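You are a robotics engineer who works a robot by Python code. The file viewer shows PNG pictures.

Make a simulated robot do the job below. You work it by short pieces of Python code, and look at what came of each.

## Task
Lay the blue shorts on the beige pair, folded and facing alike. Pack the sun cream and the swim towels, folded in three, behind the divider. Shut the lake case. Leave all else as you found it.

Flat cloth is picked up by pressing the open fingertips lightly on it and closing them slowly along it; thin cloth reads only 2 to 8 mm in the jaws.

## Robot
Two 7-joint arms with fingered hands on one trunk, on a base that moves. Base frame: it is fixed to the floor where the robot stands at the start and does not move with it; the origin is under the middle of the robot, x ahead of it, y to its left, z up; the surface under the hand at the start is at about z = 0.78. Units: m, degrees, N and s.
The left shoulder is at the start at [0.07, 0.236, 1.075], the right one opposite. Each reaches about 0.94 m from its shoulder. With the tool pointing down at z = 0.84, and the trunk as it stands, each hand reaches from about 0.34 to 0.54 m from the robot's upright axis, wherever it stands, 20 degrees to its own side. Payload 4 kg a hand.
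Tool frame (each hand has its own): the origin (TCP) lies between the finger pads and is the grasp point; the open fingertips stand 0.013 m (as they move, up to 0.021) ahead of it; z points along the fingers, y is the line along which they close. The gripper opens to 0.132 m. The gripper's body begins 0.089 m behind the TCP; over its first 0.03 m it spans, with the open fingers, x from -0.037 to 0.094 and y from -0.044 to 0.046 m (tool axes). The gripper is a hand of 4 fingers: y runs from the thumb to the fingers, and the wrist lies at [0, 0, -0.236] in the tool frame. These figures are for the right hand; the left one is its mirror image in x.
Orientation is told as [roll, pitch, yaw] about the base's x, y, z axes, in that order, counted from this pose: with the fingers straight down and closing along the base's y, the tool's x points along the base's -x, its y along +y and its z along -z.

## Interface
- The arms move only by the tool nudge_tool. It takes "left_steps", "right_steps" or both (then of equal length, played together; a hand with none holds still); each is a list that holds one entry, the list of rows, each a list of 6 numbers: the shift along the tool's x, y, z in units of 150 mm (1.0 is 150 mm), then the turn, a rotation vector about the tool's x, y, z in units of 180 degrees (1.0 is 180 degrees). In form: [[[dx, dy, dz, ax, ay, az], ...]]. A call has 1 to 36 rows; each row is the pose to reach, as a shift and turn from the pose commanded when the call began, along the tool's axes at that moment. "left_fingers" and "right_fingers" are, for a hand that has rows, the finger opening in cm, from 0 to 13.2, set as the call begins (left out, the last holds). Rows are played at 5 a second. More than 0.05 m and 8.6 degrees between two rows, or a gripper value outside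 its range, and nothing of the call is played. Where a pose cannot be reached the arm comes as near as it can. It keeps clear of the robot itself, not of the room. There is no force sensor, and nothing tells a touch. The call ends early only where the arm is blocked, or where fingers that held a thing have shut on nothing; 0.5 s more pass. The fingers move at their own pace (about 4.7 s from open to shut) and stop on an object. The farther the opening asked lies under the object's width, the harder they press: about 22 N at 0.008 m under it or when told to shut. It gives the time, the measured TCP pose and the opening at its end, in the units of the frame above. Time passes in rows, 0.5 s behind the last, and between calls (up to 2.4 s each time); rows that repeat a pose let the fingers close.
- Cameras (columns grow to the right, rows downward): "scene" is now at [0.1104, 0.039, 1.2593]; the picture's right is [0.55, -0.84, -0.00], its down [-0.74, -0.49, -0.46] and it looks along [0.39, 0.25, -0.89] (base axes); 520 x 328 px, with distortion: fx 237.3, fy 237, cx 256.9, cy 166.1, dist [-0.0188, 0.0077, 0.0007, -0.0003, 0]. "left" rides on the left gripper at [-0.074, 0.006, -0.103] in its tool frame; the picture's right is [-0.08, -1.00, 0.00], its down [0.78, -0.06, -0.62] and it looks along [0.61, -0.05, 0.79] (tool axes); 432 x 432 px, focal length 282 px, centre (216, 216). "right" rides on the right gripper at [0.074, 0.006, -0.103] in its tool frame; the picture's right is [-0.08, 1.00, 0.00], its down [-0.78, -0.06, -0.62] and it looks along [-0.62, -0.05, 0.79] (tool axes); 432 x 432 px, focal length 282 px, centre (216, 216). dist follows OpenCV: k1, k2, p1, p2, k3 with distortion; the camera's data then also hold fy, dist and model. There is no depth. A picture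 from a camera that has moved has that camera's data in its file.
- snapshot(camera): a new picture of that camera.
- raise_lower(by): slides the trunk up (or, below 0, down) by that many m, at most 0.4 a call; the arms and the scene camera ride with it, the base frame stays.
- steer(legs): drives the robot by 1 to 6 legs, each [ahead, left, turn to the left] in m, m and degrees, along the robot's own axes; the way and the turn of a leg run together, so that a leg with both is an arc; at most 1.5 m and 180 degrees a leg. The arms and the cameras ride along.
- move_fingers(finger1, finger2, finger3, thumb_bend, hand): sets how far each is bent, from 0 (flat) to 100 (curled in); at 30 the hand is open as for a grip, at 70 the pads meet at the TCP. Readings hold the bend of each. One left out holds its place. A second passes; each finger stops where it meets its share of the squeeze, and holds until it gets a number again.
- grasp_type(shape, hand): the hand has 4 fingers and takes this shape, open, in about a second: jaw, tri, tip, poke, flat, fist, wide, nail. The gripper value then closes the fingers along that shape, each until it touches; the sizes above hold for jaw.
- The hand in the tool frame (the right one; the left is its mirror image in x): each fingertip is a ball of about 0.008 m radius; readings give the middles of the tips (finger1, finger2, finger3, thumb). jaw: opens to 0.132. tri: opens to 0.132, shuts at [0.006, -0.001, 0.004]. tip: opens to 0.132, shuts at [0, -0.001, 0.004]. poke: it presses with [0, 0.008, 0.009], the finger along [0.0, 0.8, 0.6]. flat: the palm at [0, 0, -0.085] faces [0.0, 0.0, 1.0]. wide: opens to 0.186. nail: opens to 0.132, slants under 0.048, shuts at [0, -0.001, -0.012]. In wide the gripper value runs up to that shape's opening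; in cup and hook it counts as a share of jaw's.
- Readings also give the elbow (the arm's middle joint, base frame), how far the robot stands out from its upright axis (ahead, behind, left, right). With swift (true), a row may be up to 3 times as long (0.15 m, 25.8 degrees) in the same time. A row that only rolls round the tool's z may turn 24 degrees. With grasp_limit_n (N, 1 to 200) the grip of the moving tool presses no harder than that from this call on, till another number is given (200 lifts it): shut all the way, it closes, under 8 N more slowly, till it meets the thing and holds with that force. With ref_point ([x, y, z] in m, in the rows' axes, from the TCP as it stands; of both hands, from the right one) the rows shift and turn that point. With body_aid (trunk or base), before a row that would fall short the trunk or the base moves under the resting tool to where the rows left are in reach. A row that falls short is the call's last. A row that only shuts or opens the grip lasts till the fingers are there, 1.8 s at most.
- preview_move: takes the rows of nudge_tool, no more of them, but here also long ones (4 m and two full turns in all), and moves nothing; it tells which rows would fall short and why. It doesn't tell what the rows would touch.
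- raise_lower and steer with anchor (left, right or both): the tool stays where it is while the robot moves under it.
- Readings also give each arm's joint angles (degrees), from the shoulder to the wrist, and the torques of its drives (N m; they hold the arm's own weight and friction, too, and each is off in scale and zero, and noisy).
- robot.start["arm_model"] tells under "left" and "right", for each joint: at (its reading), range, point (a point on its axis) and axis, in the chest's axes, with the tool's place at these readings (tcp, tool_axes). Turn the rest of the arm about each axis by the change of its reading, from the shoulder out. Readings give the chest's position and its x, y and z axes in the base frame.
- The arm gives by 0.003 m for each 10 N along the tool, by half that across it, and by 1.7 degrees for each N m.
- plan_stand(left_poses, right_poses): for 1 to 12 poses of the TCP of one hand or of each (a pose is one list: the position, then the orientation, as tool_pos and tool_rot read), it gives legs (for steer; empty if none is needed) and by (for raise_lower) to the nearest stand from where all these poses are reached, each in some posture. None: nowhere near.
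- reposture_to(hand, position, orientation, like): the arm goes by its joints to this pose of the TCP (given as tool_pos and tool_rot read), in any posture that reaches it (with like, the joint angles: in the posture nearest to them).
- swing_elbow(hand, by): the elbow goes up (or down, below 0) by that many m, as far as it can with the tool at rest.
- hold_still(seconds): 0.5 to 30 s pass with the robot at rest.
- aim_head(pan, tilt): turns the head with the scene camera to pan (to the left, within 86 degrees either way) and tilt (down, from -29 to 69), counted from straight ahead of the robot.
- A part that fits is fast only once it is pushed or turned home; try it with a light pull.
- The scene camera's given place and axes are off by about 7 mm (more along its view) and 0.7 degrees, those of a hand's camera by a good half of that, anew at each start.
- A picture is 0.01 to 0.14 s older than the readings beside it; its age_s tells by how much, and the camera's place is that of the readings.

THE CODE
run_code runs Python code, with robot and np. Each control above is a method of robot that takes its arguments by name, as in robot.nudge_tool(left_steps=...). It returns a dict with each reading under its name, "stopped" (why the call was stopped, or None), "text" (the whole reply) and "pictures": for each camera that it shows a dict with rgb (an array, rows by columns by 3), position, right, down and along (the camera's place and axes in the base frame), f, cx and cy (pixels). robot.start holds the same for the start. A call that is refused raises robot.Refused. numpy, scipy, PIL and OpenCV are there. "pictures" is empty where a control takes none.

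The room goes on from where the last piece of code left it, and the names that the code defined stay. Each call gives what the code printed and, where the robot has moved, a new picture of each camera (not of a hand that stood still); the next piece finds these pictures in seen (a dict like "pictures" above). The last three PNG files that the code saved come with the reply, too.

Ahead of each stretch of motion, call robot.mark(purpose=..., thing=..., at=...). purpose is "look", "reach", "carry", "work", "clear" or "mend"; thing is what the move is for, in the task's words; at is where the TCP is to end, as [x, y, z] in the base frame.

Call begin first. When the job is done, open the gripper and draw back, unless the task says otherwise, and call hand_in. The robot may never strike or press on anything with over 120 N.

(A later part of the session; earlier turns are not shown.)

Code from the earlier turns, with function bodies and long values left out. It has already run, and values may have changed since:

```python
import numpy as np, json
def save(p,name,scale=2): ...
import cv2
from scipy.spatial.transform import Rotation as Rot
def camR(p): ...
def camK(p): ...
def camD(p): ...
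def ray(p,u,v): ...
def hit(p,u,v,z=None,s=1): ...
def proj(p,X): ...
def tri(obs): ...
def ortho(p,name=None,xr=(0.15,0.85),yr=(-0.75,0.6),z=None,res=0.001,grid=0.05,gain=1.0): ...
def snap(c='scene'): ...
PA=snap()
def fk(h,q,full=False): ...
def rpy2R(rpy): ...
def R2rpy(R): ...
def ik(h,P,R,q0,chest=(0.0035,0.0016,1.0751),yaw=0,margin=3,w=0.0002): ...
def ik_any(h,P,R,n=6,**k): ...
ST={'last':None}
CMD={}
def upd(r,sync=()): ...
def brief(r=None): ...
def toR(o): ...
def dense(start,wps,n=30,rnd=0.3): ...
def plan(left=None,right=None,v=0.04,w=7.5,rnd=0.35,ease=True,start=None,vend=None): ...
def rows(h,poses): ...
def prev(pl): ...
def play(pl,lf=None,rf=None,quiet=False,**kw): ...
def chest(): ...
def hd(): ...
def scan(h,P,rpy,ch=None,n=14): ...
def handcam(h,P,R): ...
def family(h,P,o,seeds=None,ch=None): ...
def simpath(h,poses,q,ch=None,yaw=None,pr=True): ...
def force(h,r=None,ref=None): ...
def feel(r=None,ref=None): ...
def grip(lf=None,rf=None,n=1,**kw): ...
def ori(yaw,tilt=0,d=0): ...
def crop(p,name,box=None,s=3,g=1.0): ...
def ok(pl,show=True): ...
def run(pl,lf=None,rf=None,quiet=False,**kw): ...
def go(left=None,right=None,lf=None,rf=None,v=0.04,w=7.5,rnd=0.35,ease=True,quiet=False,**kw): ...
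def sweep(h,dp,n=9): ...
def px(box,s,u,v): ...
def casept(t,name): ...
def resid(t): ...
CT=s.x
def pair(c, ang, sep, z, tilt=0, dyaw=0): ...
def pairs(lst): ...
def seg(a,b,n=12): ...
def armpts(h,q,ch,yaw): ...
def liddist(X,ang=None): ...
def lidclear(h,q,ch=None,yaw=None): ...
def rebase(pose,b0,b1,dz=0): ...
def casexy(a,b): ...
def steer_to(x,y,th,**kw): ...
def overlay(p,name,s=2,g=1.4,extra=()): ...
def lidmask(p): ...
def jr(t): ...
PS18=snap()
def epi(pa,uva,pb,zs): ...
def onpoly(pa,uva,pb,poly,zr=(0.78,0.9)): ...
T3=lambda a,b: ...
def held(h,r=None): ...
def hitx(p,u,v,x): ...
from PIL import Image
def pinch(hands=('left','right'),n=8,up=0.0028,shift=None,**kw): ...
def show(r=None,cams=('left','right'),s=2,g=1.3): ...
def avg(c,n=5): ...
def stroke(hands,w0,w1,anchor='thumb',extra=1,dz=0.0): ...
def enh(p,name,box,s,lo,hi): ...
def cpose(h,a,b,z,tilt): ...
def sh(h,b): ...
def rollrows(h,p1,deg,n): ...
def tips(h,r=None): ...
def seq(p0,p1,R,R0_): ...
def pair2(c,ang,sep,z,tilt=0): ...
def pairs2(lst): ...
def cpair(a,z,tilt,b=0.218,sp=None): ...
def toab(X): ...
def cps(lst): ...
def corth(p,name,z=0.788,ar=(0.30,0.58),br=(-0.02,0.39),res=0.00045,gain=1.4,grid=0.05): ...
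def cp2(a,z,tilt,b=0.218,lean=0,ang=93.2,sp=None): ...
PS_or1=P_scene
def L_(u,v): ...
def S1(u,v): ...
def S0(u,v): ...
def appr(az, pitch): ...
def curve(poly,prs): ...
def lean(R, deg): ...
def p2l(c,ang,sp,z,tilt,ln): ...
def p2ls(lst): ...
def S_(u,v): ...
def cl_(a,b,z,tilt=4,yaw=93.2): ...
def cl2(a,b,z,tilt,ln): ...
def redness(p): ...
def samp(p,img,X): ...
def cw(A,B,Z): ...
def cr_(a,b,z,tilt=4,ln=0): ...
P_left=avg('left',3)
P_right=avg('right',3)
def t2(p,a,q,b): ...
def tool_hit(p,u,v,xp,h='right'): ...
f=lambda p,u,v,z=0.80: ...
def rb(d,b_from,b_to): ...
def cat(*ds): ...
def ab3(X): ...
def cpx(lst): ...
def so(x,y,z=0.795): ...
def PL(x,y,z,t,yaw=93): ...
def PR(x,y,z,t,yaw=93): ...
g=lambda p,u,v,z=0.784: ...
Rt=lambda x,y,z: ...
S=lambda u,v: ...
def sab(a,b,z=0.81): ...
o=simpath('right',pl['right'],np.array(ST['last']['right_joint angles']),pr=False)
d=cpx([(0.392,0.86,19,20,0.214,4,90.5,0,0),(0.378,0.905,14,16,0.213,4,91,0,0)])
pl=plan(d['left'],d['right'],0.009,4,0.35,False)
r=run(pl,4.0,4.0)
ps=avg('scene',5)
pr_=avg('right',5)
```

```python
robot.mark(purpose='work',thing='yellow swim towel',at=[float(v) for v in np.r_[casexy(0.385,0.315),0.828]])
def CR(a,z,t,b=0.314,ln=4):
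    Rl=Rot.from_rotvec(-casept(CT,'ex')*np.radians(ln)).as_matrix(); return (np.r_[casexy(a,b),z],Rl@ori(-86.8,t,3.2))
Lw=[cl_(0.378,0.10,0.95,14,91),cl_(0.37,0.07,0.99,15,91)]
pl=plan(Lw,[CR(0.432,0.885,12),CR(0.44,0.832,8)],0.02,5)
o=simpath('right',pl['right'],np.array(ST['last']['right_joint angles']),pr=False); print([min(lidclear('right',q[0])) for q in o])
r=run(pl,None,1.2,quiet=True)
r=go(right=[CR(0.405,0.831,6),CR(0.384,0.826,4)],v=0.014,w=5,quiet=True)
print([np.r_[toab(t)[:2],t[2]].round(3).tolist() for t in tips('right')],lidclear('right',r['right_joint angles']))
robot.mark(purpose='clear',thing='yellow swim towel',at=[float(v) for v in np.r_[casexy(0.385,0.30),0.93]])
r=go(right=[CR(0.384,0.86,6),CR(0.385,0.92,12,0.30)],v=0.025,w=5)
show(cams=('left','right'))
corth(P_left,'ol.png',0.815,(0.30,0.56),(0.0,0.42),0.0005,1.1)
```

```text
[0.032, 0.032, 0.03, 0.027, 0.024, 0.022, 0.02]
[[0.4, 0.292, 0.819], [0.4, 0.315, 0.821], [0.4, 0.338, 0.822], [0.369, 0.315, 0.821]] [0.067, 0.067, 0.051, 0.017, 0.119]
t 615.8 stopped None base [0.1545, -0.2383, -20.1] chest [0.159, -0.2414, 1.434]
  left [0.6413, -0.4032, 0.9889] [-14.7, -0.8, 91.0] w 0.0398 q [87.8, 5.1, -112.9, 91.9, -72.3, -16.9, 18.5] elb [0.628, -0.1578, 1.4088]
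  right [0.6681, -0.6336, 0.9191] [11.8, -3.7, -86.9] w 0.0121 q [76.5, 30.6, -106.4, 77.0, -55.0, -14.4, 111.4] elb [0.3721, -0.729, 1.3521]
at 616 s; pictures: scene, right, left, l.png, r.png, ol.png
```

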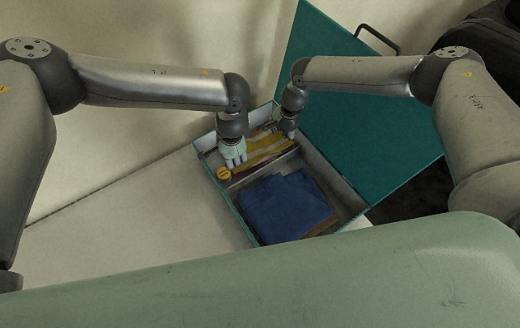

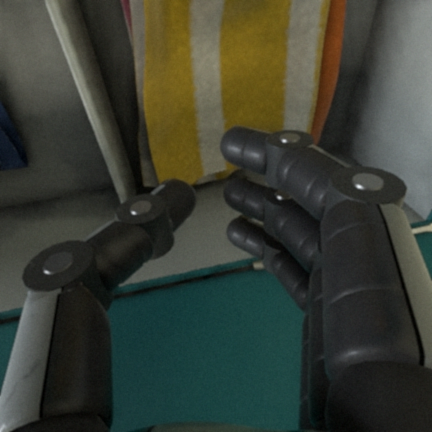

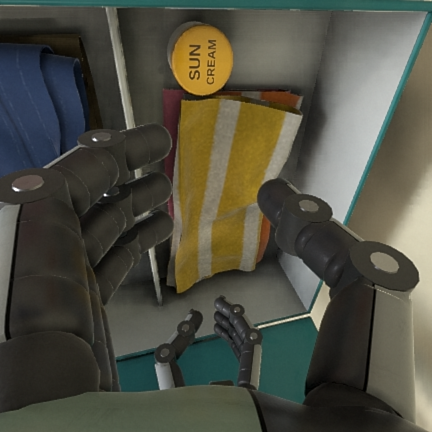

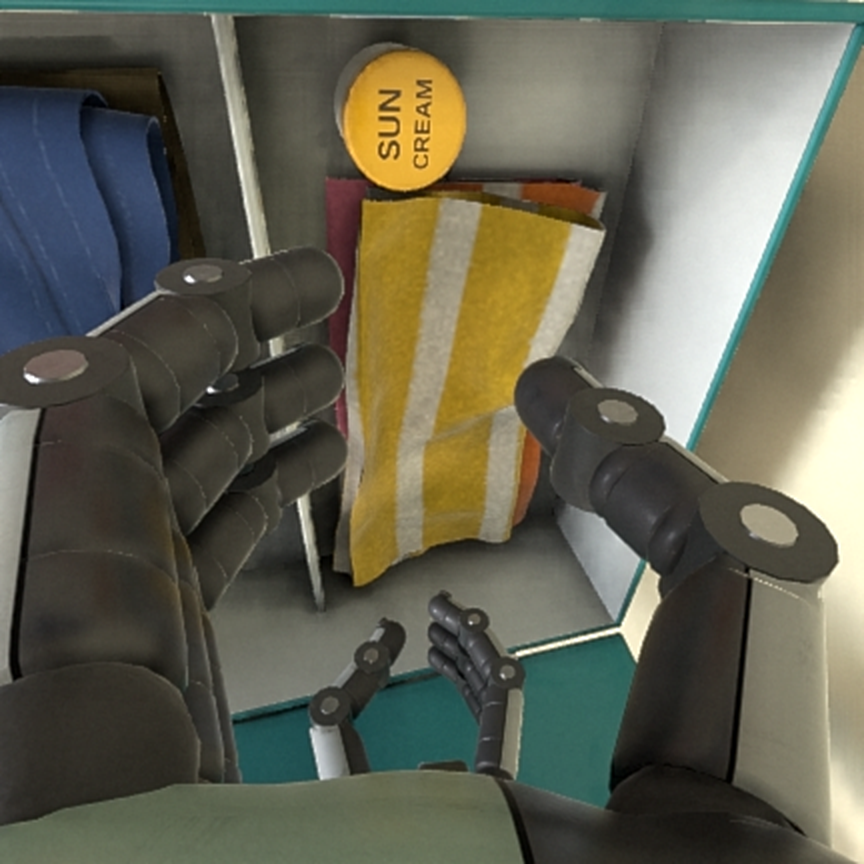

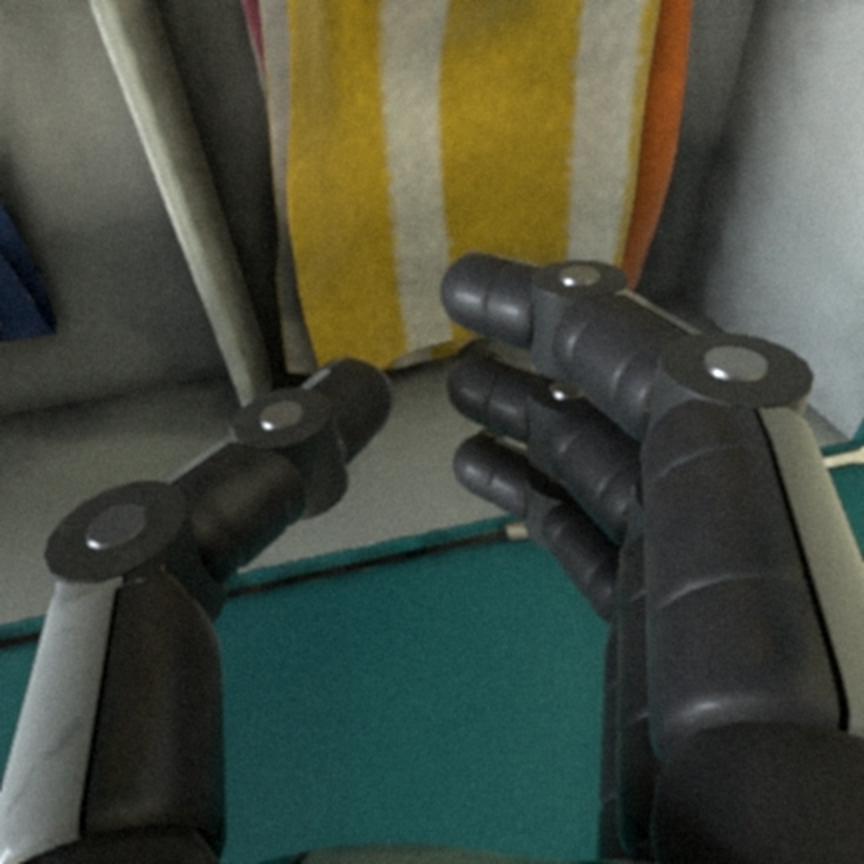

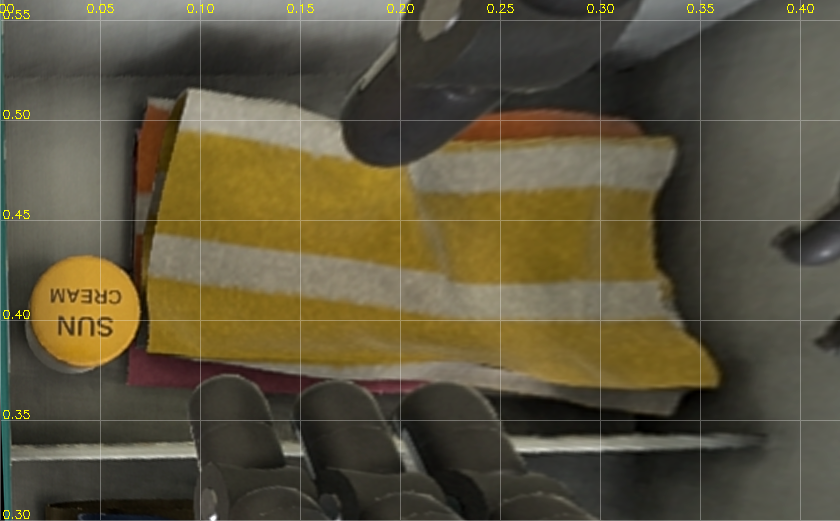

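```python
ps=avg('scene',8); P_scene=ps
corth(ps,'os.png',0.805,(-0.02,0.57),(-0.03,0.42),0.0006,1.6)
crop(ps,'s.png',(330,5,430,85),9,1.2)
print(CT)
print(robot.start['arm_model']['right'])
```

```text
[ 0.26569985 -0.35392886  0.05602115  0.552       0.3696438   0.11392977
  1.74393795  0.33306277  0.05269709]
{'at': [137.37, -1.77, -125.16, 73.79, -70.23, 55.13, 70.54], 'range': [[-66.0, 170.0], [-23.0, 147.0], [-147.0, 147.0], [2.0, 144.0], [-84.0, 84.0], [-115.0, 115.0], [-172.0, 172.0]], 'point': [[0.0668, -0.164, 0.0002], [0.0668, -0.2373, 0.0001], [0.1371, -0.2342, 0.0769], [0.3139, -0.2013, 0.2435], [0.4932, 0.0148, 0.2177], [0.554, -0.0066, 0.173], [0.5543, -0.0061, 0.118]], 'axis': [[0.0, -1.0, -0.0016], [0.7378, 0.0011, -0.6751], [0.6747, 0.0298, 0.7375], [-0.6152, 0.5747, 0.5397], [0.5341, -0.1997, 0.8215], [0.3377, 0.9412, 0.0093], [0.0049, 0.0081, -1.0]], 'slides': [False, False, False, False, False, False, False], 'tcp': [0.5552, -0.0046, -0.0634], 'tool_axes': [[-1.0, 0.0048, -0.0049], [0.0048, 1.0, 0.0081], [0.0049, 0.0081, -1.0]]}
at 616 s; pictures: os.png, s.png
```

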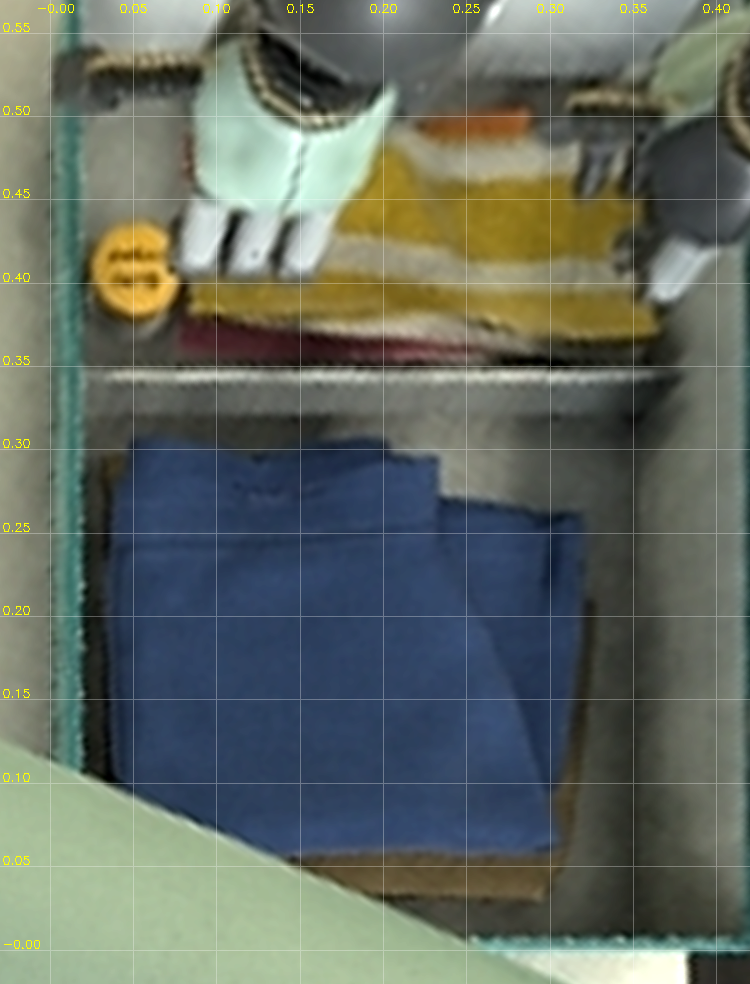

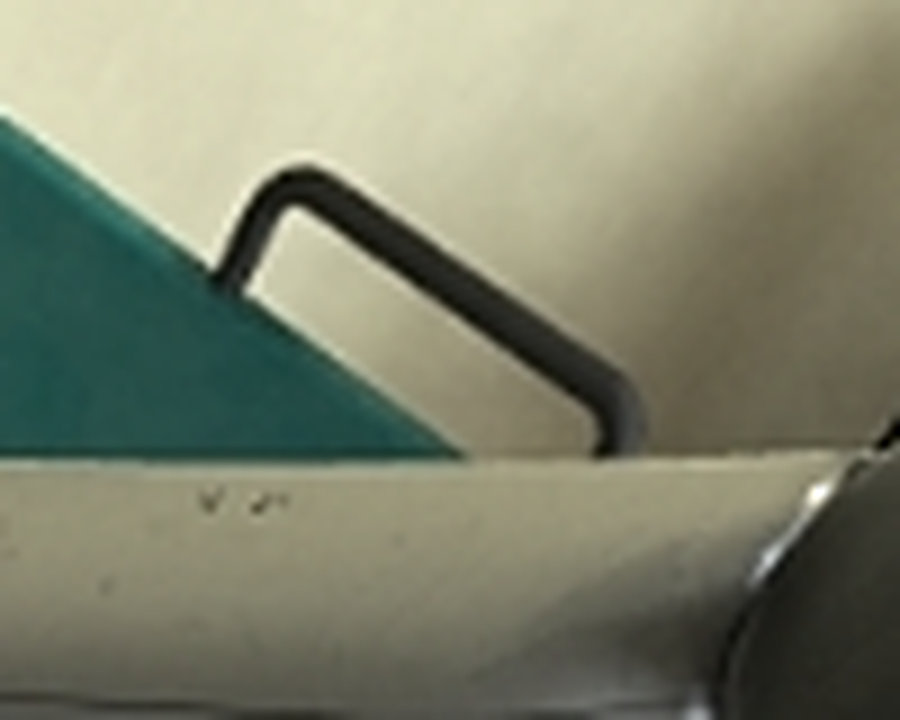

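```python
cands={}
for k,v in list(globals().items()):
    if isinstance(v,dict) and 'rgb' in v and v['rgb'].shape[1]==520:
        H0=np.array([[0.56,-0.78,1.295]]); uv=proj(v,H0)[0]
        inside=(0<uv[0]<520 and 0<uv[1]<328 and (H0[0]-np.array(v['position']))@np.array(v['along'])>0)
        print(k,np.round(v['position'],3),uv.round(0),inside)
        if inside: cands[k]=v
print(np.round(robot.start['pictures']['scene']['position'],3))
```

```text
P1 [ 0.121 -0.045  1.276] [ 426. -129.] False
PA [ 0.089 -0.093  1.334] [194. 115.] True
PB [0.155 0.002 1.333] [-10000. -10000.] False
PC [0.096 0.092 1.316] [-10000. -10000.] False
PS3 [ 0.121 -0.012  1.531] [599. -30.] False
PS4 [ 0.123 -0.011  1.529] [601. -30.] False
PS5 [0.272 0.098 1.529] [-10000. -10000.] False
PS7 [0.27  0.097 1.53 ] [-10000. -10000.] False
PS8 [0.07  0.086 1.529] [658. -41.] False
PS9 [0.068 0.086 1.529] [657. -40.] False
PS12 [0.069 0.085 1.53 ] [657. -41.] False
PS [ 0.096 -0.081  1.623] [533.  27.] False
PS14 [0.069 0.081 1.534] [653. -39.] False
PS16 [ 0.129 -0.256  1.62 ] [295.  -7.] False
PS18 [ 0.196 -0.297  1.623] [304.  12.] True
PS19 [ 0.101 -0.085  1.623] [534.  27.] False
ps [ 0.266 -0.293  1.618] [381.  35.] True
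P_scene [ 0.266 -0.293  1.618] [381.  35.] True
PS_or1 [ 0.256 -0.297  1.623] [374.  34.] True
PS_a [ 0.26  -0.292  1.622] [380.  35.] True
[0.11  0.039 1.259]
at 616 s; pictures: none, as the robot has not moved
```

```python
crop(PA,'a.png',(140,70,260,170),7,1.2)
crop(PS_or1,'b.png',(330,5,430,85),9,1.2)
crop(PS18,'c.png',(260,0,360,60),9,1.2)
```

```text
at 616 s; pictures: a.png, b.png, c.png
```

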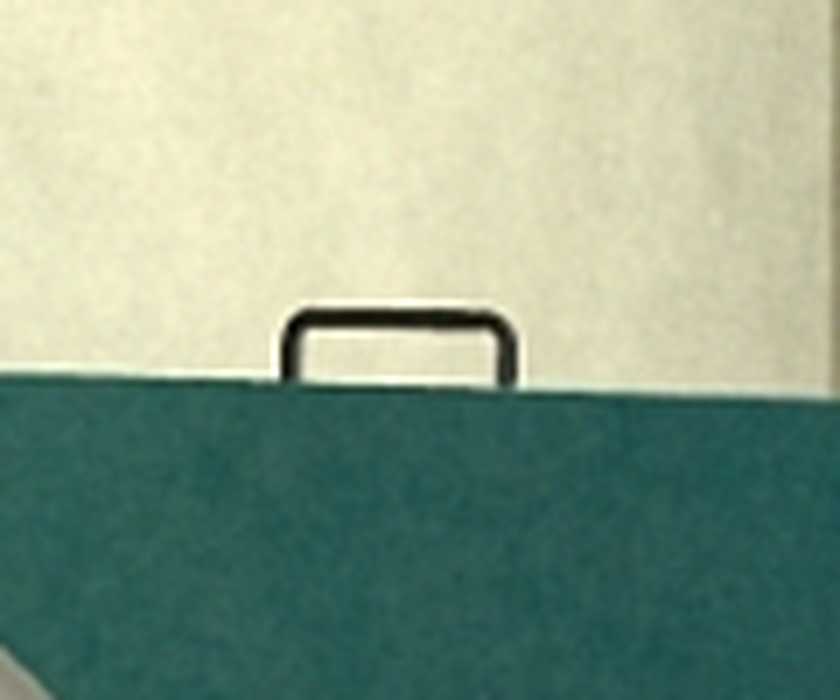

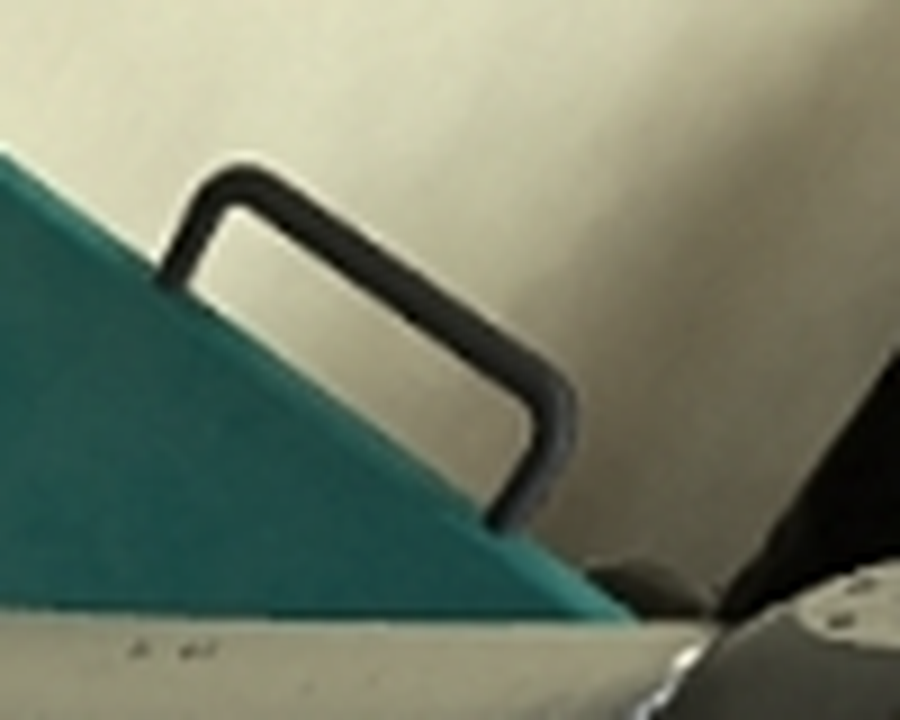

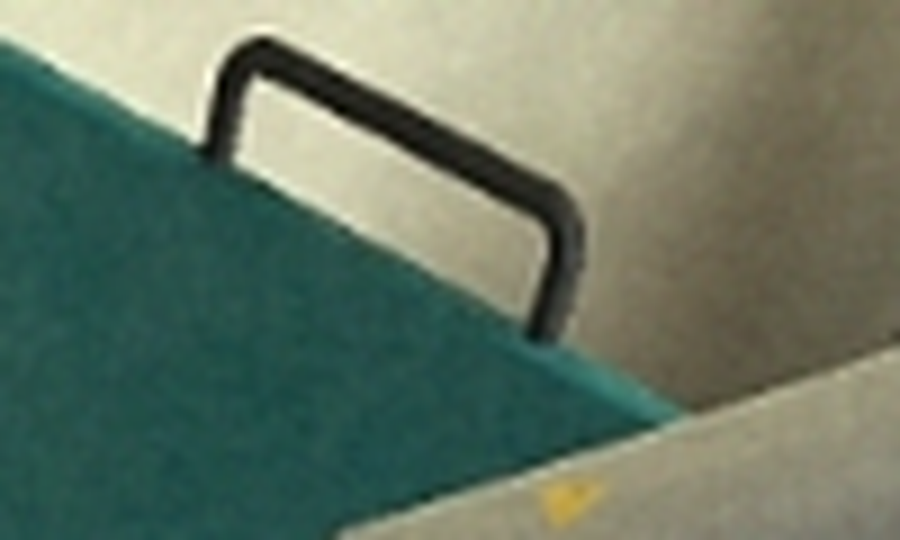

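```python
A=lambda u,v:(PA,140+(u+.5)/7-.5,70+(v+.5)/7-.5); B=lambda u,v:(PS_or1,330+(u+.5)/9-.5,5+(v+.5)/9-.5); C=lambda u,v:(PS18,260+(u+.5)/9-.5,(v+.5)/9-.5)
hg=casept(CT,'hg'); ex=casept(CT,'ex'); ey=casept(CT,'ey')
def pol(X):
    D=X-hg; return dict(a=round(float(D@ex),3),r=round(float(np.hypot(D@ey,D[2])),3),th=round(float(np.degrees(np.arctan2(D[2],-(D@ey)))),1))
res={}
for n,obs in dict(far=[A(290,316),B(232,172),C(243,46)],near=[A(508,322),B(570,398),C(572,212)],farfoot=[A(289,382),B(170,288),C(215,163)],nearfoot=[A(507,388),B(503,530),C(541,342)]).items():
    X,e=tri(obs); res[n]=X; print(n,X.round(3),pol(X),np.round(e,4))
print(hg,ex,ey)
print('bar dia',40/9/237*np.linalg.norm((res['far']+res['near'])/2-np.array(PS_or1['position']))*0.8)
```

```text
far [ 0.611 -0.773  1.294] {'a': 0.321, 'r': 0.402, 'th': 99.4} [0.0017 0.0016 0.0003]
near [ 0.501 -0.785  1.292] {'a': 0.211, 'r': 0.402, 'th': 100.2} [0.0047 0.0034 0.0014]
farfoot [ 0.613 -0.769  1.263] {'a': 0.323, 'r': 0.371, 'th': 99.5} [0.003  0.0025 0.0005]
nearfoot [ 0.496 -0.776  1.263] {'a': 0.206, 'r': 0.371, 'th': 99.6} [0.003  0.0024 0.0007]
[ 0.28656487 -0.72598807  0.89692977] [0.99843123 0.05599186 0.        ] [ 0.05599186 -0.99843123  0.        ]
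bar dia 0.00985819965882393
at 616 s; pictures: none, as the robot has not moved
```

```python
EZ=np.array([0,0,1.]); HA=0.272; HR=0.402
def udir(deg): return -ey*np.cos(np.radians(deg))+EZ*np.sin(np.radians(deg))
def barpt(th): return hg+ex*HA+udir(th)*HR
def hpose(th,ph,sgn,depth=0.010,yawf=0):
    z=-udir(ph); y=sgn*udir(ph-90)      # sgn=+1: fingers on the inner (lower) side
    Rm=np.c_[np.cross(y,z),y,z]
    if yawf:
        Rm=Rot.from_rotvec(udir(ph-90)*np.radians(yawf)).as_matrix()@Rm
    return barpt(th)+Rm[:,2]*depth,Rm
print(hpose(100,50,1,0.01,15)[1][:,2])
LS=(0.097,-0.224,-32.0)
q0=np.array(ST['last']['left_joint angles'])
for st in [(0.1545,-0.2383,-20.1),LS]:
  ch=np.array([st[0]+0.004,st[1]-0.002,1.434])
  for sgn in (1,-1):
    for p0,p1 in [(55,25),(45,30)]:
        ths=np.linspace(99.7,0,6); ps_=[hpose(t,p1+(p0-p1)*t/100,sgn) for t in ths]
        print(st,sgn,p0,p1)
        best=None
        for seed in [[100,-10,-110,40,-30,0,-60],[100,-10,-110,40,-30,0,100],[80,-10,-40,40,-30,-40,-60],[80,-10,-40,40,-30,-40,100]]:
            q=np.array(seed,float); out=[]
            for P,Rm in ps_:
                q,e,a=ik('left',P,Rm,q,chest=ch,yaw=st[2],w=0.001,margin=3); out.append((q,e,a))
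            sc=max(o[1] for o in out)
            if best is None or sc<best[0]-1e-4: best=(sc,out)
        for o in best[1][::5]+[best[1][2]]: print('    ',o[0].round(0),round(o[1],3),round(o[2],1))
```

```text
[-0.2236485  -0.63440288 -0.73994211]
(0.1545, -0.2383, -20.1) 1 55 25
     [107. -20. -97.  56. -48.  11. -70.] 0.013 4.5
     [  46.   50. -119.  100.   25.    8. -135.] 0.0 0.1
     [100.  27. -98. 124. -41. -16. -65.] 0.0 0.0
(0.1545, -0.2383, -20.1) 1 45 30
     [ 109.  -19. -104.   61.  -37.    9.  -63.] 0.0 0.0
     [  56.   47. -131.  103.   27.    0. -131.] 0.0 0.1
     [ 107.   28. -109.  126.  -28.  -18.  -65.] 0.0 0.0
(0.1545, -0.2383, -20.1) -1 55 25
     [104. -20. -94.  55. -51.   8. 106.] 0.013 4.5
     [  42.   51. -114.  100.   22.    8.   43.] 0.0 0.1
     [ 96.  28. -93. 123. -45. -17. 114.] 0.0 0.0
(0.1545, -0.2383, -20.1) -1 45 30
     [105. -18. -98.  60. -42.   6. 111.] 0.0 0.0
     [  51.   50. -123.  103.   22.    1.   47.] 0.0 0.1
     [ 100.   29. -101.  125.  -34.  -19.  112.] 0.0 0.0
(0.097, -0.224, -32.0) 1 55 25
     [ 110.  -12. -111.   50.  -46.   22.  -67.] 0.0 0.0
     [  51.   55. -130.   97.   39.    7. -125.] 0.0 0.1
     [ 111.   42. -112.  124.  -33.  -12.  -65.] 0.0 0.0
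(0.097, -0.224, -32.0) 1 45 30
     [ 108.   -3. -108.   65.  -36.    9.  -64.] 0.0 0.0
     [  55.   56. -132.  101.   33.    2. -125.] 0.0 0.1
     [ 109.   44. -113.  126.  -28.  -15.  -69.] 0.0 0.0
(0.097, -0.224, -32.0) -1 55 25
     [ 107.  -12. -104.   47.  -52.   18.  107.] 0.0 0.0
     [  46.   57. -123.   97.   35.    9.   52.] 0.0 0.1
     [ 103.   43. -103.  124.  -39.  -14.  112.] 0.0 0.0
(0.097, -0.224, -32.0) -1 45 30
     [ 104.   -2. -101.   64.  -42.    6.  110.] 0.0 0.0
     [  51.   58. -124.  101.   29.    3.   52.] 0.0 0.1
     [ 102.   46. -104.  126.  -33.  -16.  109.] 0.0 0.0
at 616 s; pictures: none, as the robot has not moved
```

```python
b0=ST['last']['robot x, y, heading']
Pg,Rg=hpose(99.7,55,-1,0.006)
pre=(Pg-Rg[:,2]*0.10,Rg); prec=rebase(pre,LS,b0)
park=(np.array([0.12,-0.62,1.02]),ori(-62,8,-32)); parkc=rebase(park,LS,b0)
print(pre[0],prec[0],parkc[0])
mid=lambda Ra,Rb,t: (Rot.from_matrix(Ra)*Rot.from_rotvec((Rot.from_matrix(Ra).inv()*Rot.from_matrix(Rb)).as_rotvec()*t)).as_matrix()
RL0=CMD['left'][1]; RR0=CMD['right'][1]
Lw=[(np.array([0.64,-0.385,1.06]),mid(RL0,prec[1],0.15)),(np.array([0.65,-0.40,1.17]),mid(RL0,prec[1],0.45)),(np.array([0.67,-0.50,1.30]),mid(RL0,prec[1],0.8)),prec]
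Rw=[(np.array([0.62,-0.61,1.0]),mid(RR0,parkc[1],0.1)),(np.array([0.48,-0.60,1.03]),mid(RR0,parkc[1],0.4)),(np.array([0.35,-0.605,1.025]),mid(RR0,parkc[1],0.75)),parkc]
pl=plan(Lw,Rw,0.035,7); print(len(pl['left']),ok(pl))
o=simpath('right',pl['right'],np.array(ST['last']['right_joint angles'])); print([min(lidclear('right',q[0])) for q in o])
print('elbow',[ (armpts('right',q[0],chest(),hd())[1][0][0]).round(2).tolist() for q in o[::4]])
ol=simpath('left',pl['left'],np.array(ST['last']['left_joint angles'])); print([min(lidclear('left',q[0])) for q in ol])
for t in (0.3,0.6,1.0):
    st=np.array(b0)+(np.array(LS)-np.array(b0))*t; ch=[st[0]+0.004,st[1]-0.002,1.434]
    print(t,lidclear('right',o[-1][0],ch,st[2]),lidclear('left',ol[-1][0],ch,st[2]))
ch=[LS[0]+0.004,LS[1]-0.002,1.434]
print('parked right vs sweep',[min(float((liddist(x,a)-rr).min()) for x,rr in armpts('right',o[-1][0],np.array(ch),LS[2])).__round__(3) for a in (100,80,60,40,20,0)])
```

```text
[ 0.55891177 -0.72455316  1.37018286] [ 0.70970098 -0.63284762  1.37018286] [ 0.25866256 -0.62104686  1.02      ]
PREVIEW 19 rows: right hand would fall short: row 14, 15, 16, 17, 18, 19 (row 14: joint 4 at its end (1 is at the shoulder); short by 0.006 m and 1.0 degrees; the last pose is in reach with the trunk moved by -0.45 m; with body_aid the robot looks for a place from which the rows are in reach)
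19 False
    right 0 [  78.   32. -106.   82.  -57.  -16.  113.] 0.0 0.0
    right 4 [  85.   44. -105.  109.  -67.  -19.  121.] 0.0 0.0
    right 9 [  86.   58. -108.  133.  -72.  -25.  120.] 0.0 0.0
    right 13 [ 62.  70. -86. 142. -80. -29. 107.] 0.009 2.2
    right 18 [-31.  72.   8. 142. -82. -27.  72.] 0.03 7.2
[0.047, 0.057, 0.069, 0.075, 0.077, 0.079, 0.082, 0.083, 0.082, 0.081, 0.079, 0.079, 0.074, 0.063, 0.061, 0.063, 0.065, 0.063, 0.061]
elbow [[0.37, -0.74, 1.36], [0.32, -0.78, 1.4], [0.26, -0.82, 1.41], [0.19, -0.83, 1.4], [0.06, -0.81, 1.34]]
    left 0 [  89.    7. -111.   94.  -73.  -16.   22.] 0.0 0.0
    left 4 [  94.   19. -100.  103.  -77.   -6.   42.] 0.0 0.0
    left 9 [ 98.  23. -87. 101. -77.   3.  68.] 0.0 0.0
    left 13 [101.  17. -80.  91. -76.   4.  91.] 0.0 0.0
    left 18 [107.  -2. -80.  59. -72.   4. 100.] 0.0 0.0
[0.289, 0.3, 0.312, 0.319, 0.323, 0.327, 0.33, 0.33, 0.326, 0.316, 0.306, 0.297, 0.287, 0.276, 0.26, 0.243, 0.228, 0.217, 0.211]
0.3 [0.265, 0.08, 0.08, 0.084, 0.185] [0.546, 0.409, 0.337, 0.194, 0.198]
0.6 [0.307, 0.11, 0.11, 0.11, 0.209] [0.526, 0.37, 0.293, 0.15, 0.184]
1.0 [0.361, 0.161, 0.161, 0.155, 0.249] [0.499, 0.352, 0.274, 0.13, 0.202]
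parked right vs sweep [0.155, 0.123, 0.113, 0.134, 0.17, 0.202]
at 616 s; pictures: scene
```

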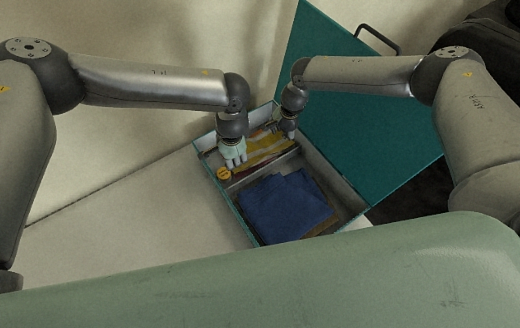

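```python
park=(np.array([0.165,-0.65,0.965]),ori(-72,0,-32)); parkc=rebase(park,LS,b0); print(parkc[0])
Rw=[(np.array([0.63,-0.615,0.975]),mid(RR0,parkc[1],0.1)),(np.array([0.51,-0.615,0.985]),mid(RR0,parkc[1],0.4)),(np.array([0.39,-0.625,0.975]),mid(RR0,parkc[1],0.75)),parkc]
pl=plan(Lw,Rw,0.035,7); print(len(pl['left']),ok(pl))
o=simpath('right',pl['right'],np.array(ST['last']['right_joint angles'])); print([min(lidclear('right',q[0])) for q in o])
print('elbow',[ (armpts('right',q[0],chest(),hd())[1][0][0]).round(2).tolist() for q in o[::4]])
for t in (0.3,0.6,1.0):
    st=np.array(b0)+(np.array(LS)-np.array(b0))*t; ch=[st[0]+0.004,st[1]-0.002,1.434]
    print(t,lidclear('right',o[-1][0],ch,st[2]))
print('parked right vs sweep',[min(float((liddist(x,a)-rr).min()) for x,rr in armpts('right',o[-1][0],np.array(ch),LS[2])).__round__(3) for a in (100,80,60,40,20,0)])
# whole lid swing, previewed in the chest's frame
arc=[rebase(hpose(t,28+27*t/100,-1,0.008),LS,b0) for t in np.linspace(99.7,0,9)]
pl2=plan(Lw+arc,Rw+[parkc]*len(arc),0.05,8); print(len(pl2['left']),ok(pl2))
```

```text
[ 0.30888159 -0.64112294  0.965     ]
19 True
    right 0 [  77.   32. -106.   81.  -57.  -15.  113.] 0.0 0.0
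    right 4 [  82.   42. -106.  101.  -64.  -18.  118.] 0.0 0.0
    right 9 [  82.   54. -109.  119.  -66.  -21.  114.] 0.0 0.0
    right 13 [  81.   64. -112.  129.  -65.  -24.  107.] 0.0 0.0
    right 18 [  78.   75. -116.  134.  -64.  -27.   94.] 0.0 0.0
[0.046, 0.053, 0.06, 0.061, 0.059, 0.058, 0.057, 0.056, 0.054, 0.052, 0.049, 0.047, 0.045, 0.043, 0.04, 0.038, 0.037, 0.037, 0.037]
elbow [[0.37, -0.74, 1.36], [0.33, -0.78, 1.39], [0.27, -0.81, 1.39], [0.22, -0.82, 1.39], [0.16, -0.83, 1.39]]
0.3 [0.187, 0.053, 0.065, 0.062, 0.163]
0.6 [0.232, 0.072, 0.072, 0.075, 0.175]
1.0 [0.292, 0.106, 0.106, 0.113, 0.204]
parked right vs sweep [0.106, 0.057, 0.069, 0.086, 0.119, 0.149]
31 True
at 616 s; pictures: scene
```

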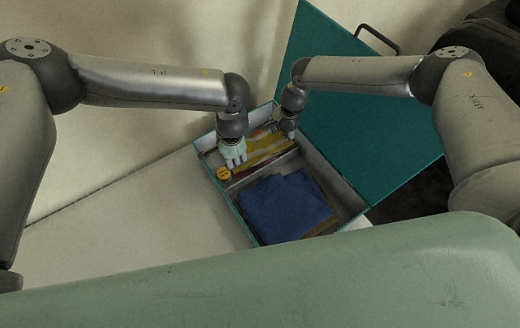

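```python
robot.mark(purpose='reach',thing='lake case lid handle',at=[float(v) for v in Pg])
r=run(pl,3.2,4.0)
print(lidclear('right',r['right_joint angles']),lidclear('left',r['left_joint angles']))
ps=avg('scene',8); P_scene=ps
corth(ps,'os.png',0.808,(-0.02,0.57),(-0.03,0.42),0.0006,1.5)
show(cams=('left',))
```

```text
t 620.8 stopped None base [0.1545, -0.2384, -20.1] chest [0.1572, -0.2424, 1.434]
  left [0.7113, -0.6339, 1.369] [34.8, 0.0, -165.0] w 0.0317 q [110.5, -1.5, -86.5, 60.4, -67.5, 9.9, 104.0] elb [0.591, -0.1899, 1.5582]
  right [0.3103, -0.6425, 0.9637] [-0.3, 0.1, -60.1] w 0.0394 q [78.8, 74.4, -116.2, 133.7, -63.8, -27.0, 93.7] elb [0.135, -0.8299, 1.3982]
[0.147, 0.037, 0.065, 0.059, 0.155] [0.575, 0.428, 0.353, 0.211, 0.213]
at 621 s; pictures: scene, right, left, os.png, l.png
```

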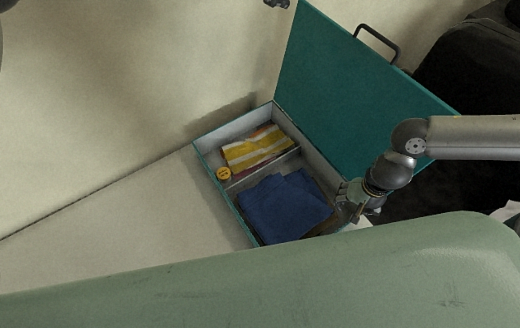

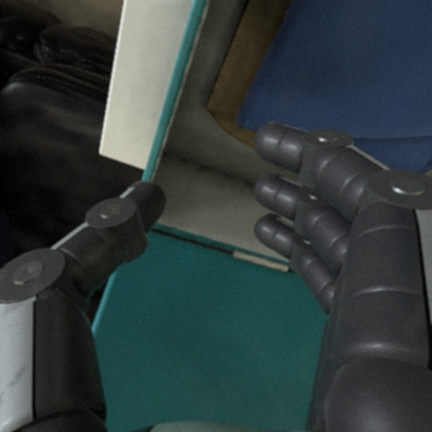

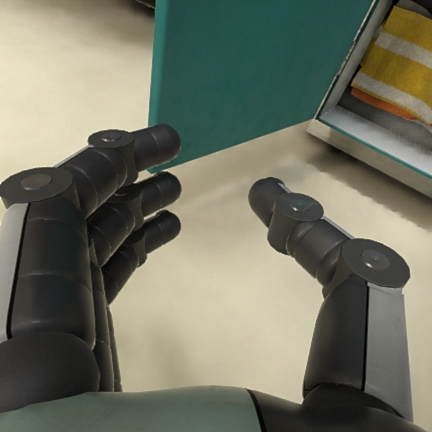

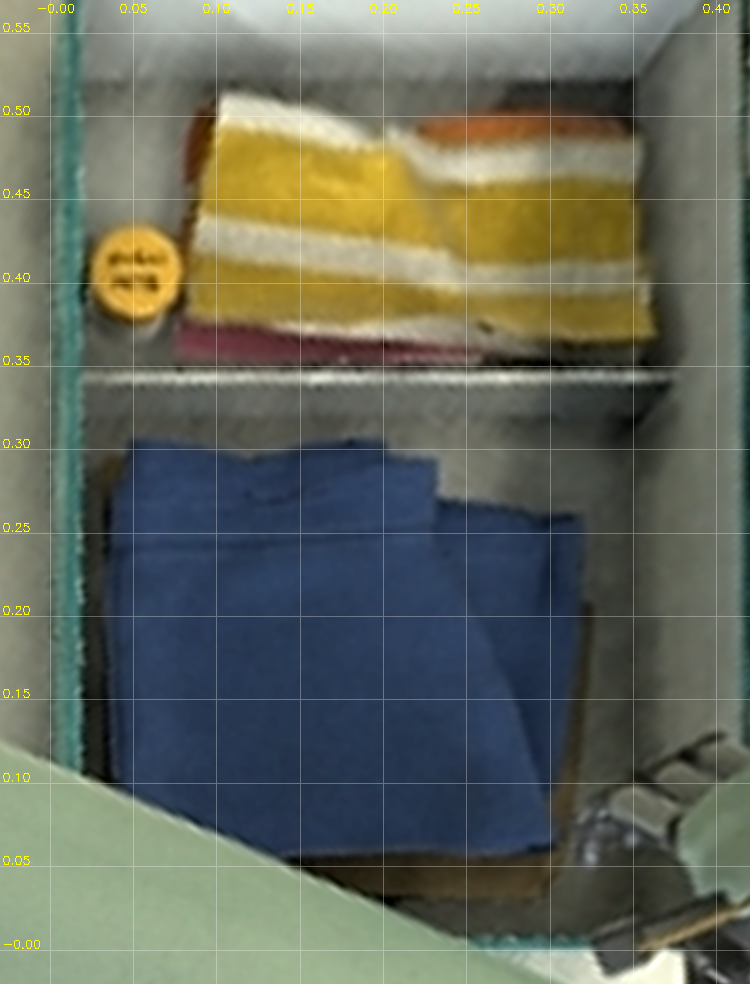

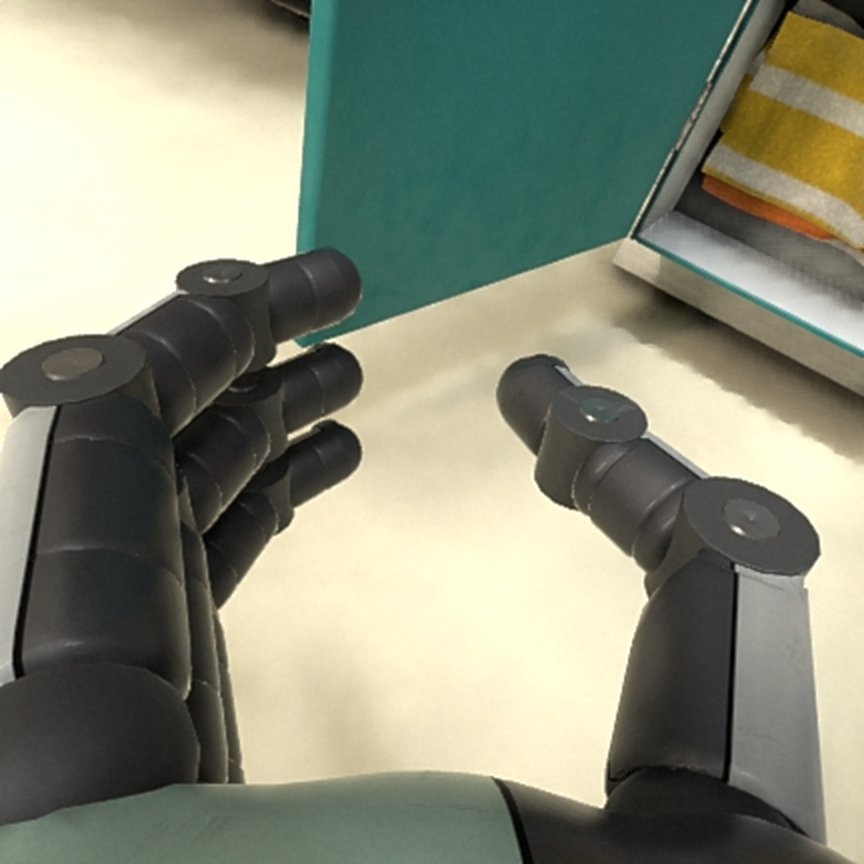

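```python
r=steer_to(*LS)
pl_=avg('left',3); P_left=pl_
im=pl_['rgb'].copy(); im=cv2.resize(im,None,fx=2,fy=2,interpolation=cv2.INTER_CUBIC)
pts=np.array([hg+ex*a+udir(99.7)*rr for a,rr in [(0.215,0.371),(0.215,0.402),(0.272,0.402),(0.33,0.402),(0.33,0.371)]])
for u,v in proj(pl_,pts): cv2.circle(im,(int(2*u+.5),int(2*v+.5)),4,(255,0,0),-1)
Image.fromarray(im).save('l.png')
```

```text
t 622.6 stopped None base [0.093, -0.2183, -32.1] chest [0.0949, -0.2275, 1.4343]
  left [0.5569, -0.725, 1.37] [34.9, 0.2, -176.9] w 0.0317 q [110.5, -1.5, -86.5, 60.3, -67.5, 10.0, 103.9] elb [0.533, -0.2661, 1.558]
  right [0.1634, -0.6506, 0.9638] [-0.2, 0.0, -72.0] w 0.0394 q [78.8, 74.4, -116.2, 133.7, -63.8, -27.0, 93.8] elb [-0.0449, -0.799, 1.3978]
at 623 s; pictures: scene, right, left, l.png
```

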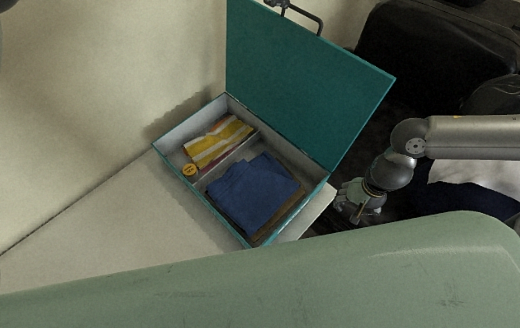

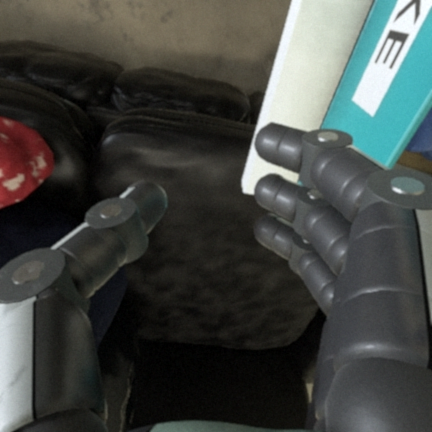

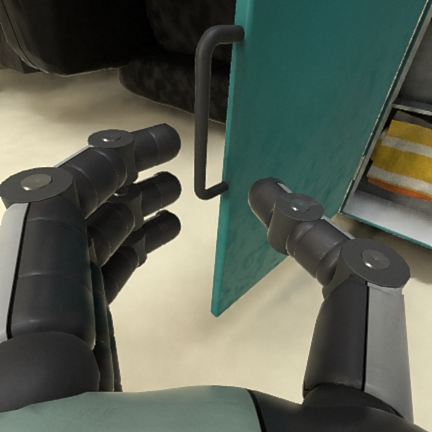

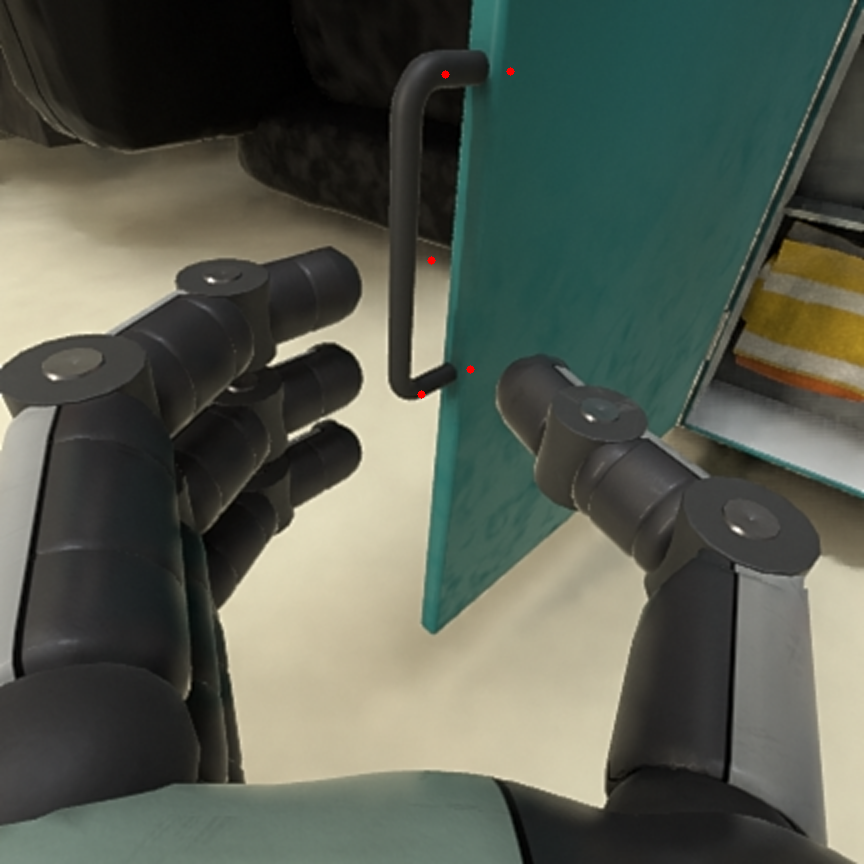

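```python
Pc,Rc_=CMD['left']
def bar_lat(p,uvs,Pt,Rt,zt):
    out=[]
    for u,v in uvs:
        o,d=ray(p,(u+.5)/2-.5,(v+.5)/2-.5); ot=Rt.T@(o-Pt); dt=Rt.T@d; out.append((ot+dt*(zt-ot[2])/dt[2]).round(4))
    return np.array(out)
print(bar_lat(P_left,[(407,110),(404,240),(400,370)],Pg,Rg,-0.006))
PL1=P_left
Pg2=Pg+Rg[:,1]*0.010
r=go(left=[(Pg2-Rg[:,2]*0.048,Rg)],v=0.02,w=5)
PL2=avg('left',3); crop(PL2,'l.png',None,2,1.5)
```

```text
[[-0.0468  0.0111 -0.006 ]
 [-0.0068  0.0102 -0.006 ]
 [ 0.0466  0.0095 -0.006 ]]
t 623.8 stopped None base [0.0934, -0.2183, -32.1] chest [0.0978, -0.2284, 1.4345]
  left [0.563, -0.7627, 1.3325] [34.8, 0.0, -176.8] w 0.0317 q [107.7, -8.6, -90.0, 49.1, -63.8, 11.2, 99.8] elb [0.51, -0.302, 1.537]
  right [0.1655, -0.6509, 0.9639] [-0.3, 0.1, -72.0] w 0.0394 q [78.8, 74.4, -116.2, 133.8, -63.8, -27.1, 93.8] elb [-0.0439, -0.7991, 1.3978]
at 624 s; pictures: scene, left, l.png
```

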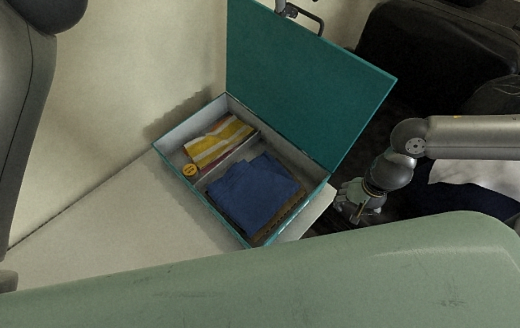

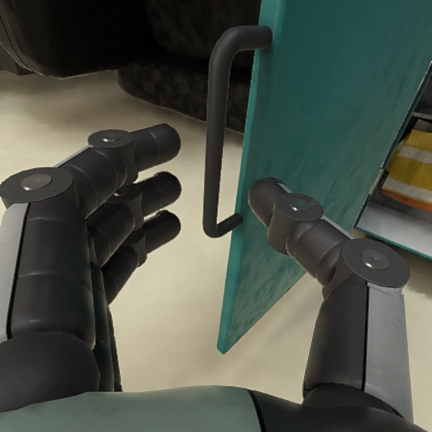

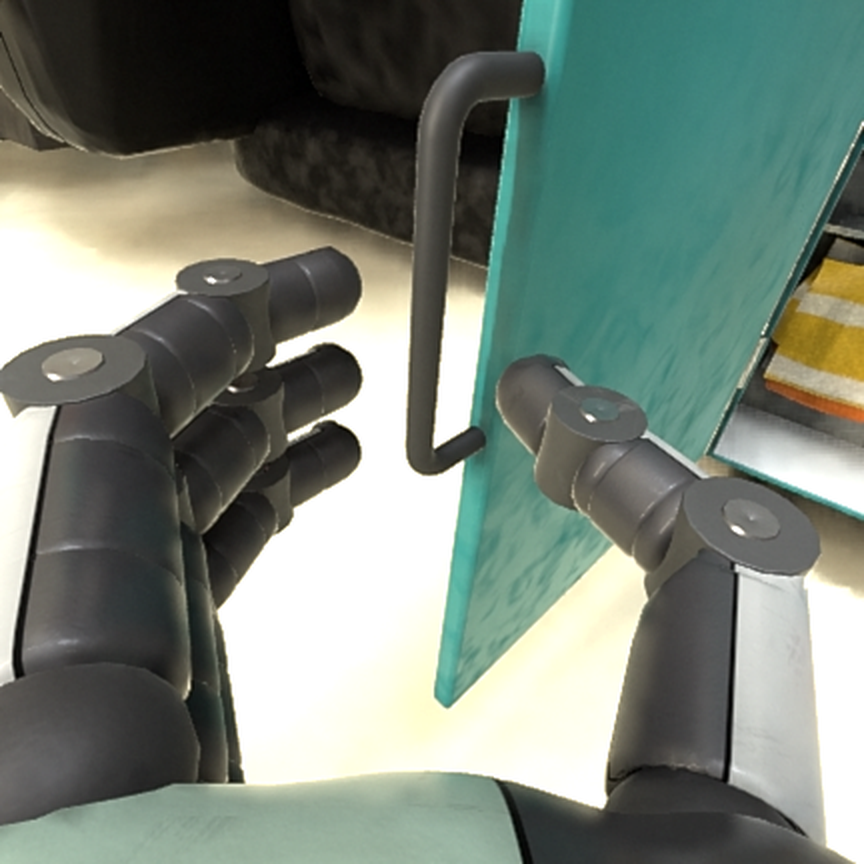

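```python
Pm=np.array(r['left_tool_pos']); Rm=CMD['left'][1]
T_={}
for n,a,b in [('far corner',(400,393),(420,470)),('far foot',(451,373),(479,437)),('near foot',(484,68),(539,74)),('near corner',(411,66),(443,68)),('lid far corner',(430,630),(443,704))]:
    X,e=tri([(PL1,a[0],a[1],2),(PL2,b[0],b[1],2)]); T_[n]=X
    print(n,X.round(4),pol(X),'tool',(Rm.T@(X-Pm)).round(4),np.round(e,4))
for zt in (0.035,0.04,0.045,0.05):
    print(zt,bar_lat(PL2,[(443,68),(420,470)],Pm,Rm,zt).tolist(), bar_lat(PL1,[(411,66),(400,393)],Pm,Rm,zt).tolist())
```

```text
far corner [ 0.6218 -0.7839  1.2967] {'a': 0.332, 'r': 0.407, 'th': 100.9} tool [ 0.0576 -0.0005  0.0434] [0.0002 0.0002]
far foot [ 0.6276 -0.7806  1.2604] {'a': 0.337, 'r': 0.371, 'th': 101.4} tool [ 0.0635 -0.0238  0.0714] [0.0001 0.0001]
near foot [ 0.5048 -0.785   1.2653] {'a': 0.215, 'r': 0.375, 'th': 100.9} tool [-0.0594 -0.0229  0.0659] [0.0003 0.0003]
near corner [ 0.5076 -0.8086  1.2739] {'a': 0.216, 'r': 0.389, 'th': 104.1} tool [-0.0578  0.0014  0.0725] [0.0006 0.0006]
lid far corner [ 0.8326 -0.7624  1.2623] {'a': 0.543, 'r': 0.371, 'th': 100.4} tool [ 0.2692 -0.0281  0.066 ] [0.0006 0.0006]
0.035 [[-0.0618, 0.0024, 0.035], [0.0501, 0.0001, 0.035]] [[-0.0608, 0.0005, 0.035], [0.0518, -0.0008, 0.035]]
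0.04 [[-0.0614, 0.0023, 0.04], [0.0546, -0.0001, 0.04]] [[-0.0603, 0.0006, 0.04], [0.0552, -0.0007, 0.04]]
0.045 [[-0.0609, 0.0021, 0.045], [0.0591, -0.0003, 0.045]] [[-0.0598, 0.0007, 0.045], [0.0586, -0.0006, 0.045]]
0.05 [[-0.0605, 0.002, 0.05], [0.0636, -0.0006, 0.05]] [[-0.0593, 0.0008, 0.05], [0.062, -0.0006, 0.05]]
at 624 s; pictures: none, as the robot has not moved
```

```python
P0h,Rh=CMD['left']
r=go(left=[(P0h+Rh[:,2]*0.047,Rh)],v=0.018,quiet=True)
pl={'left':[(P0h+Rh[:,2]*(0.047+0.007*min(1,max(0,(i-1)/4))),Rh) for i in range(8)]}
r=play(pl,0,None,quiet=True)
print(r['left_width'],r['left_bend'],r['left_fingertips'],r['stopped'],r['left_tool_pos'],r['left_joint torques'])
PL3=avg('left',3); crop(PL3,'l.png',None,2,1.5)
```

```text
0.0 [73.0, 70.0, 73.0, 71.0] [[-0.0228, 0.001, 0.0027], [-0.0007, 0.0068, 0.006], [0.0228, 0.0016, 0.0031], [0.0006, -0.0057, 0.0028]] None [0.5658, -0.7943, 1.2882] [22.66, 3.33, 6.17, -3.0, 1.97, -0.4, 0.18]
at 628 s; pictures: scene, left, l.png
```

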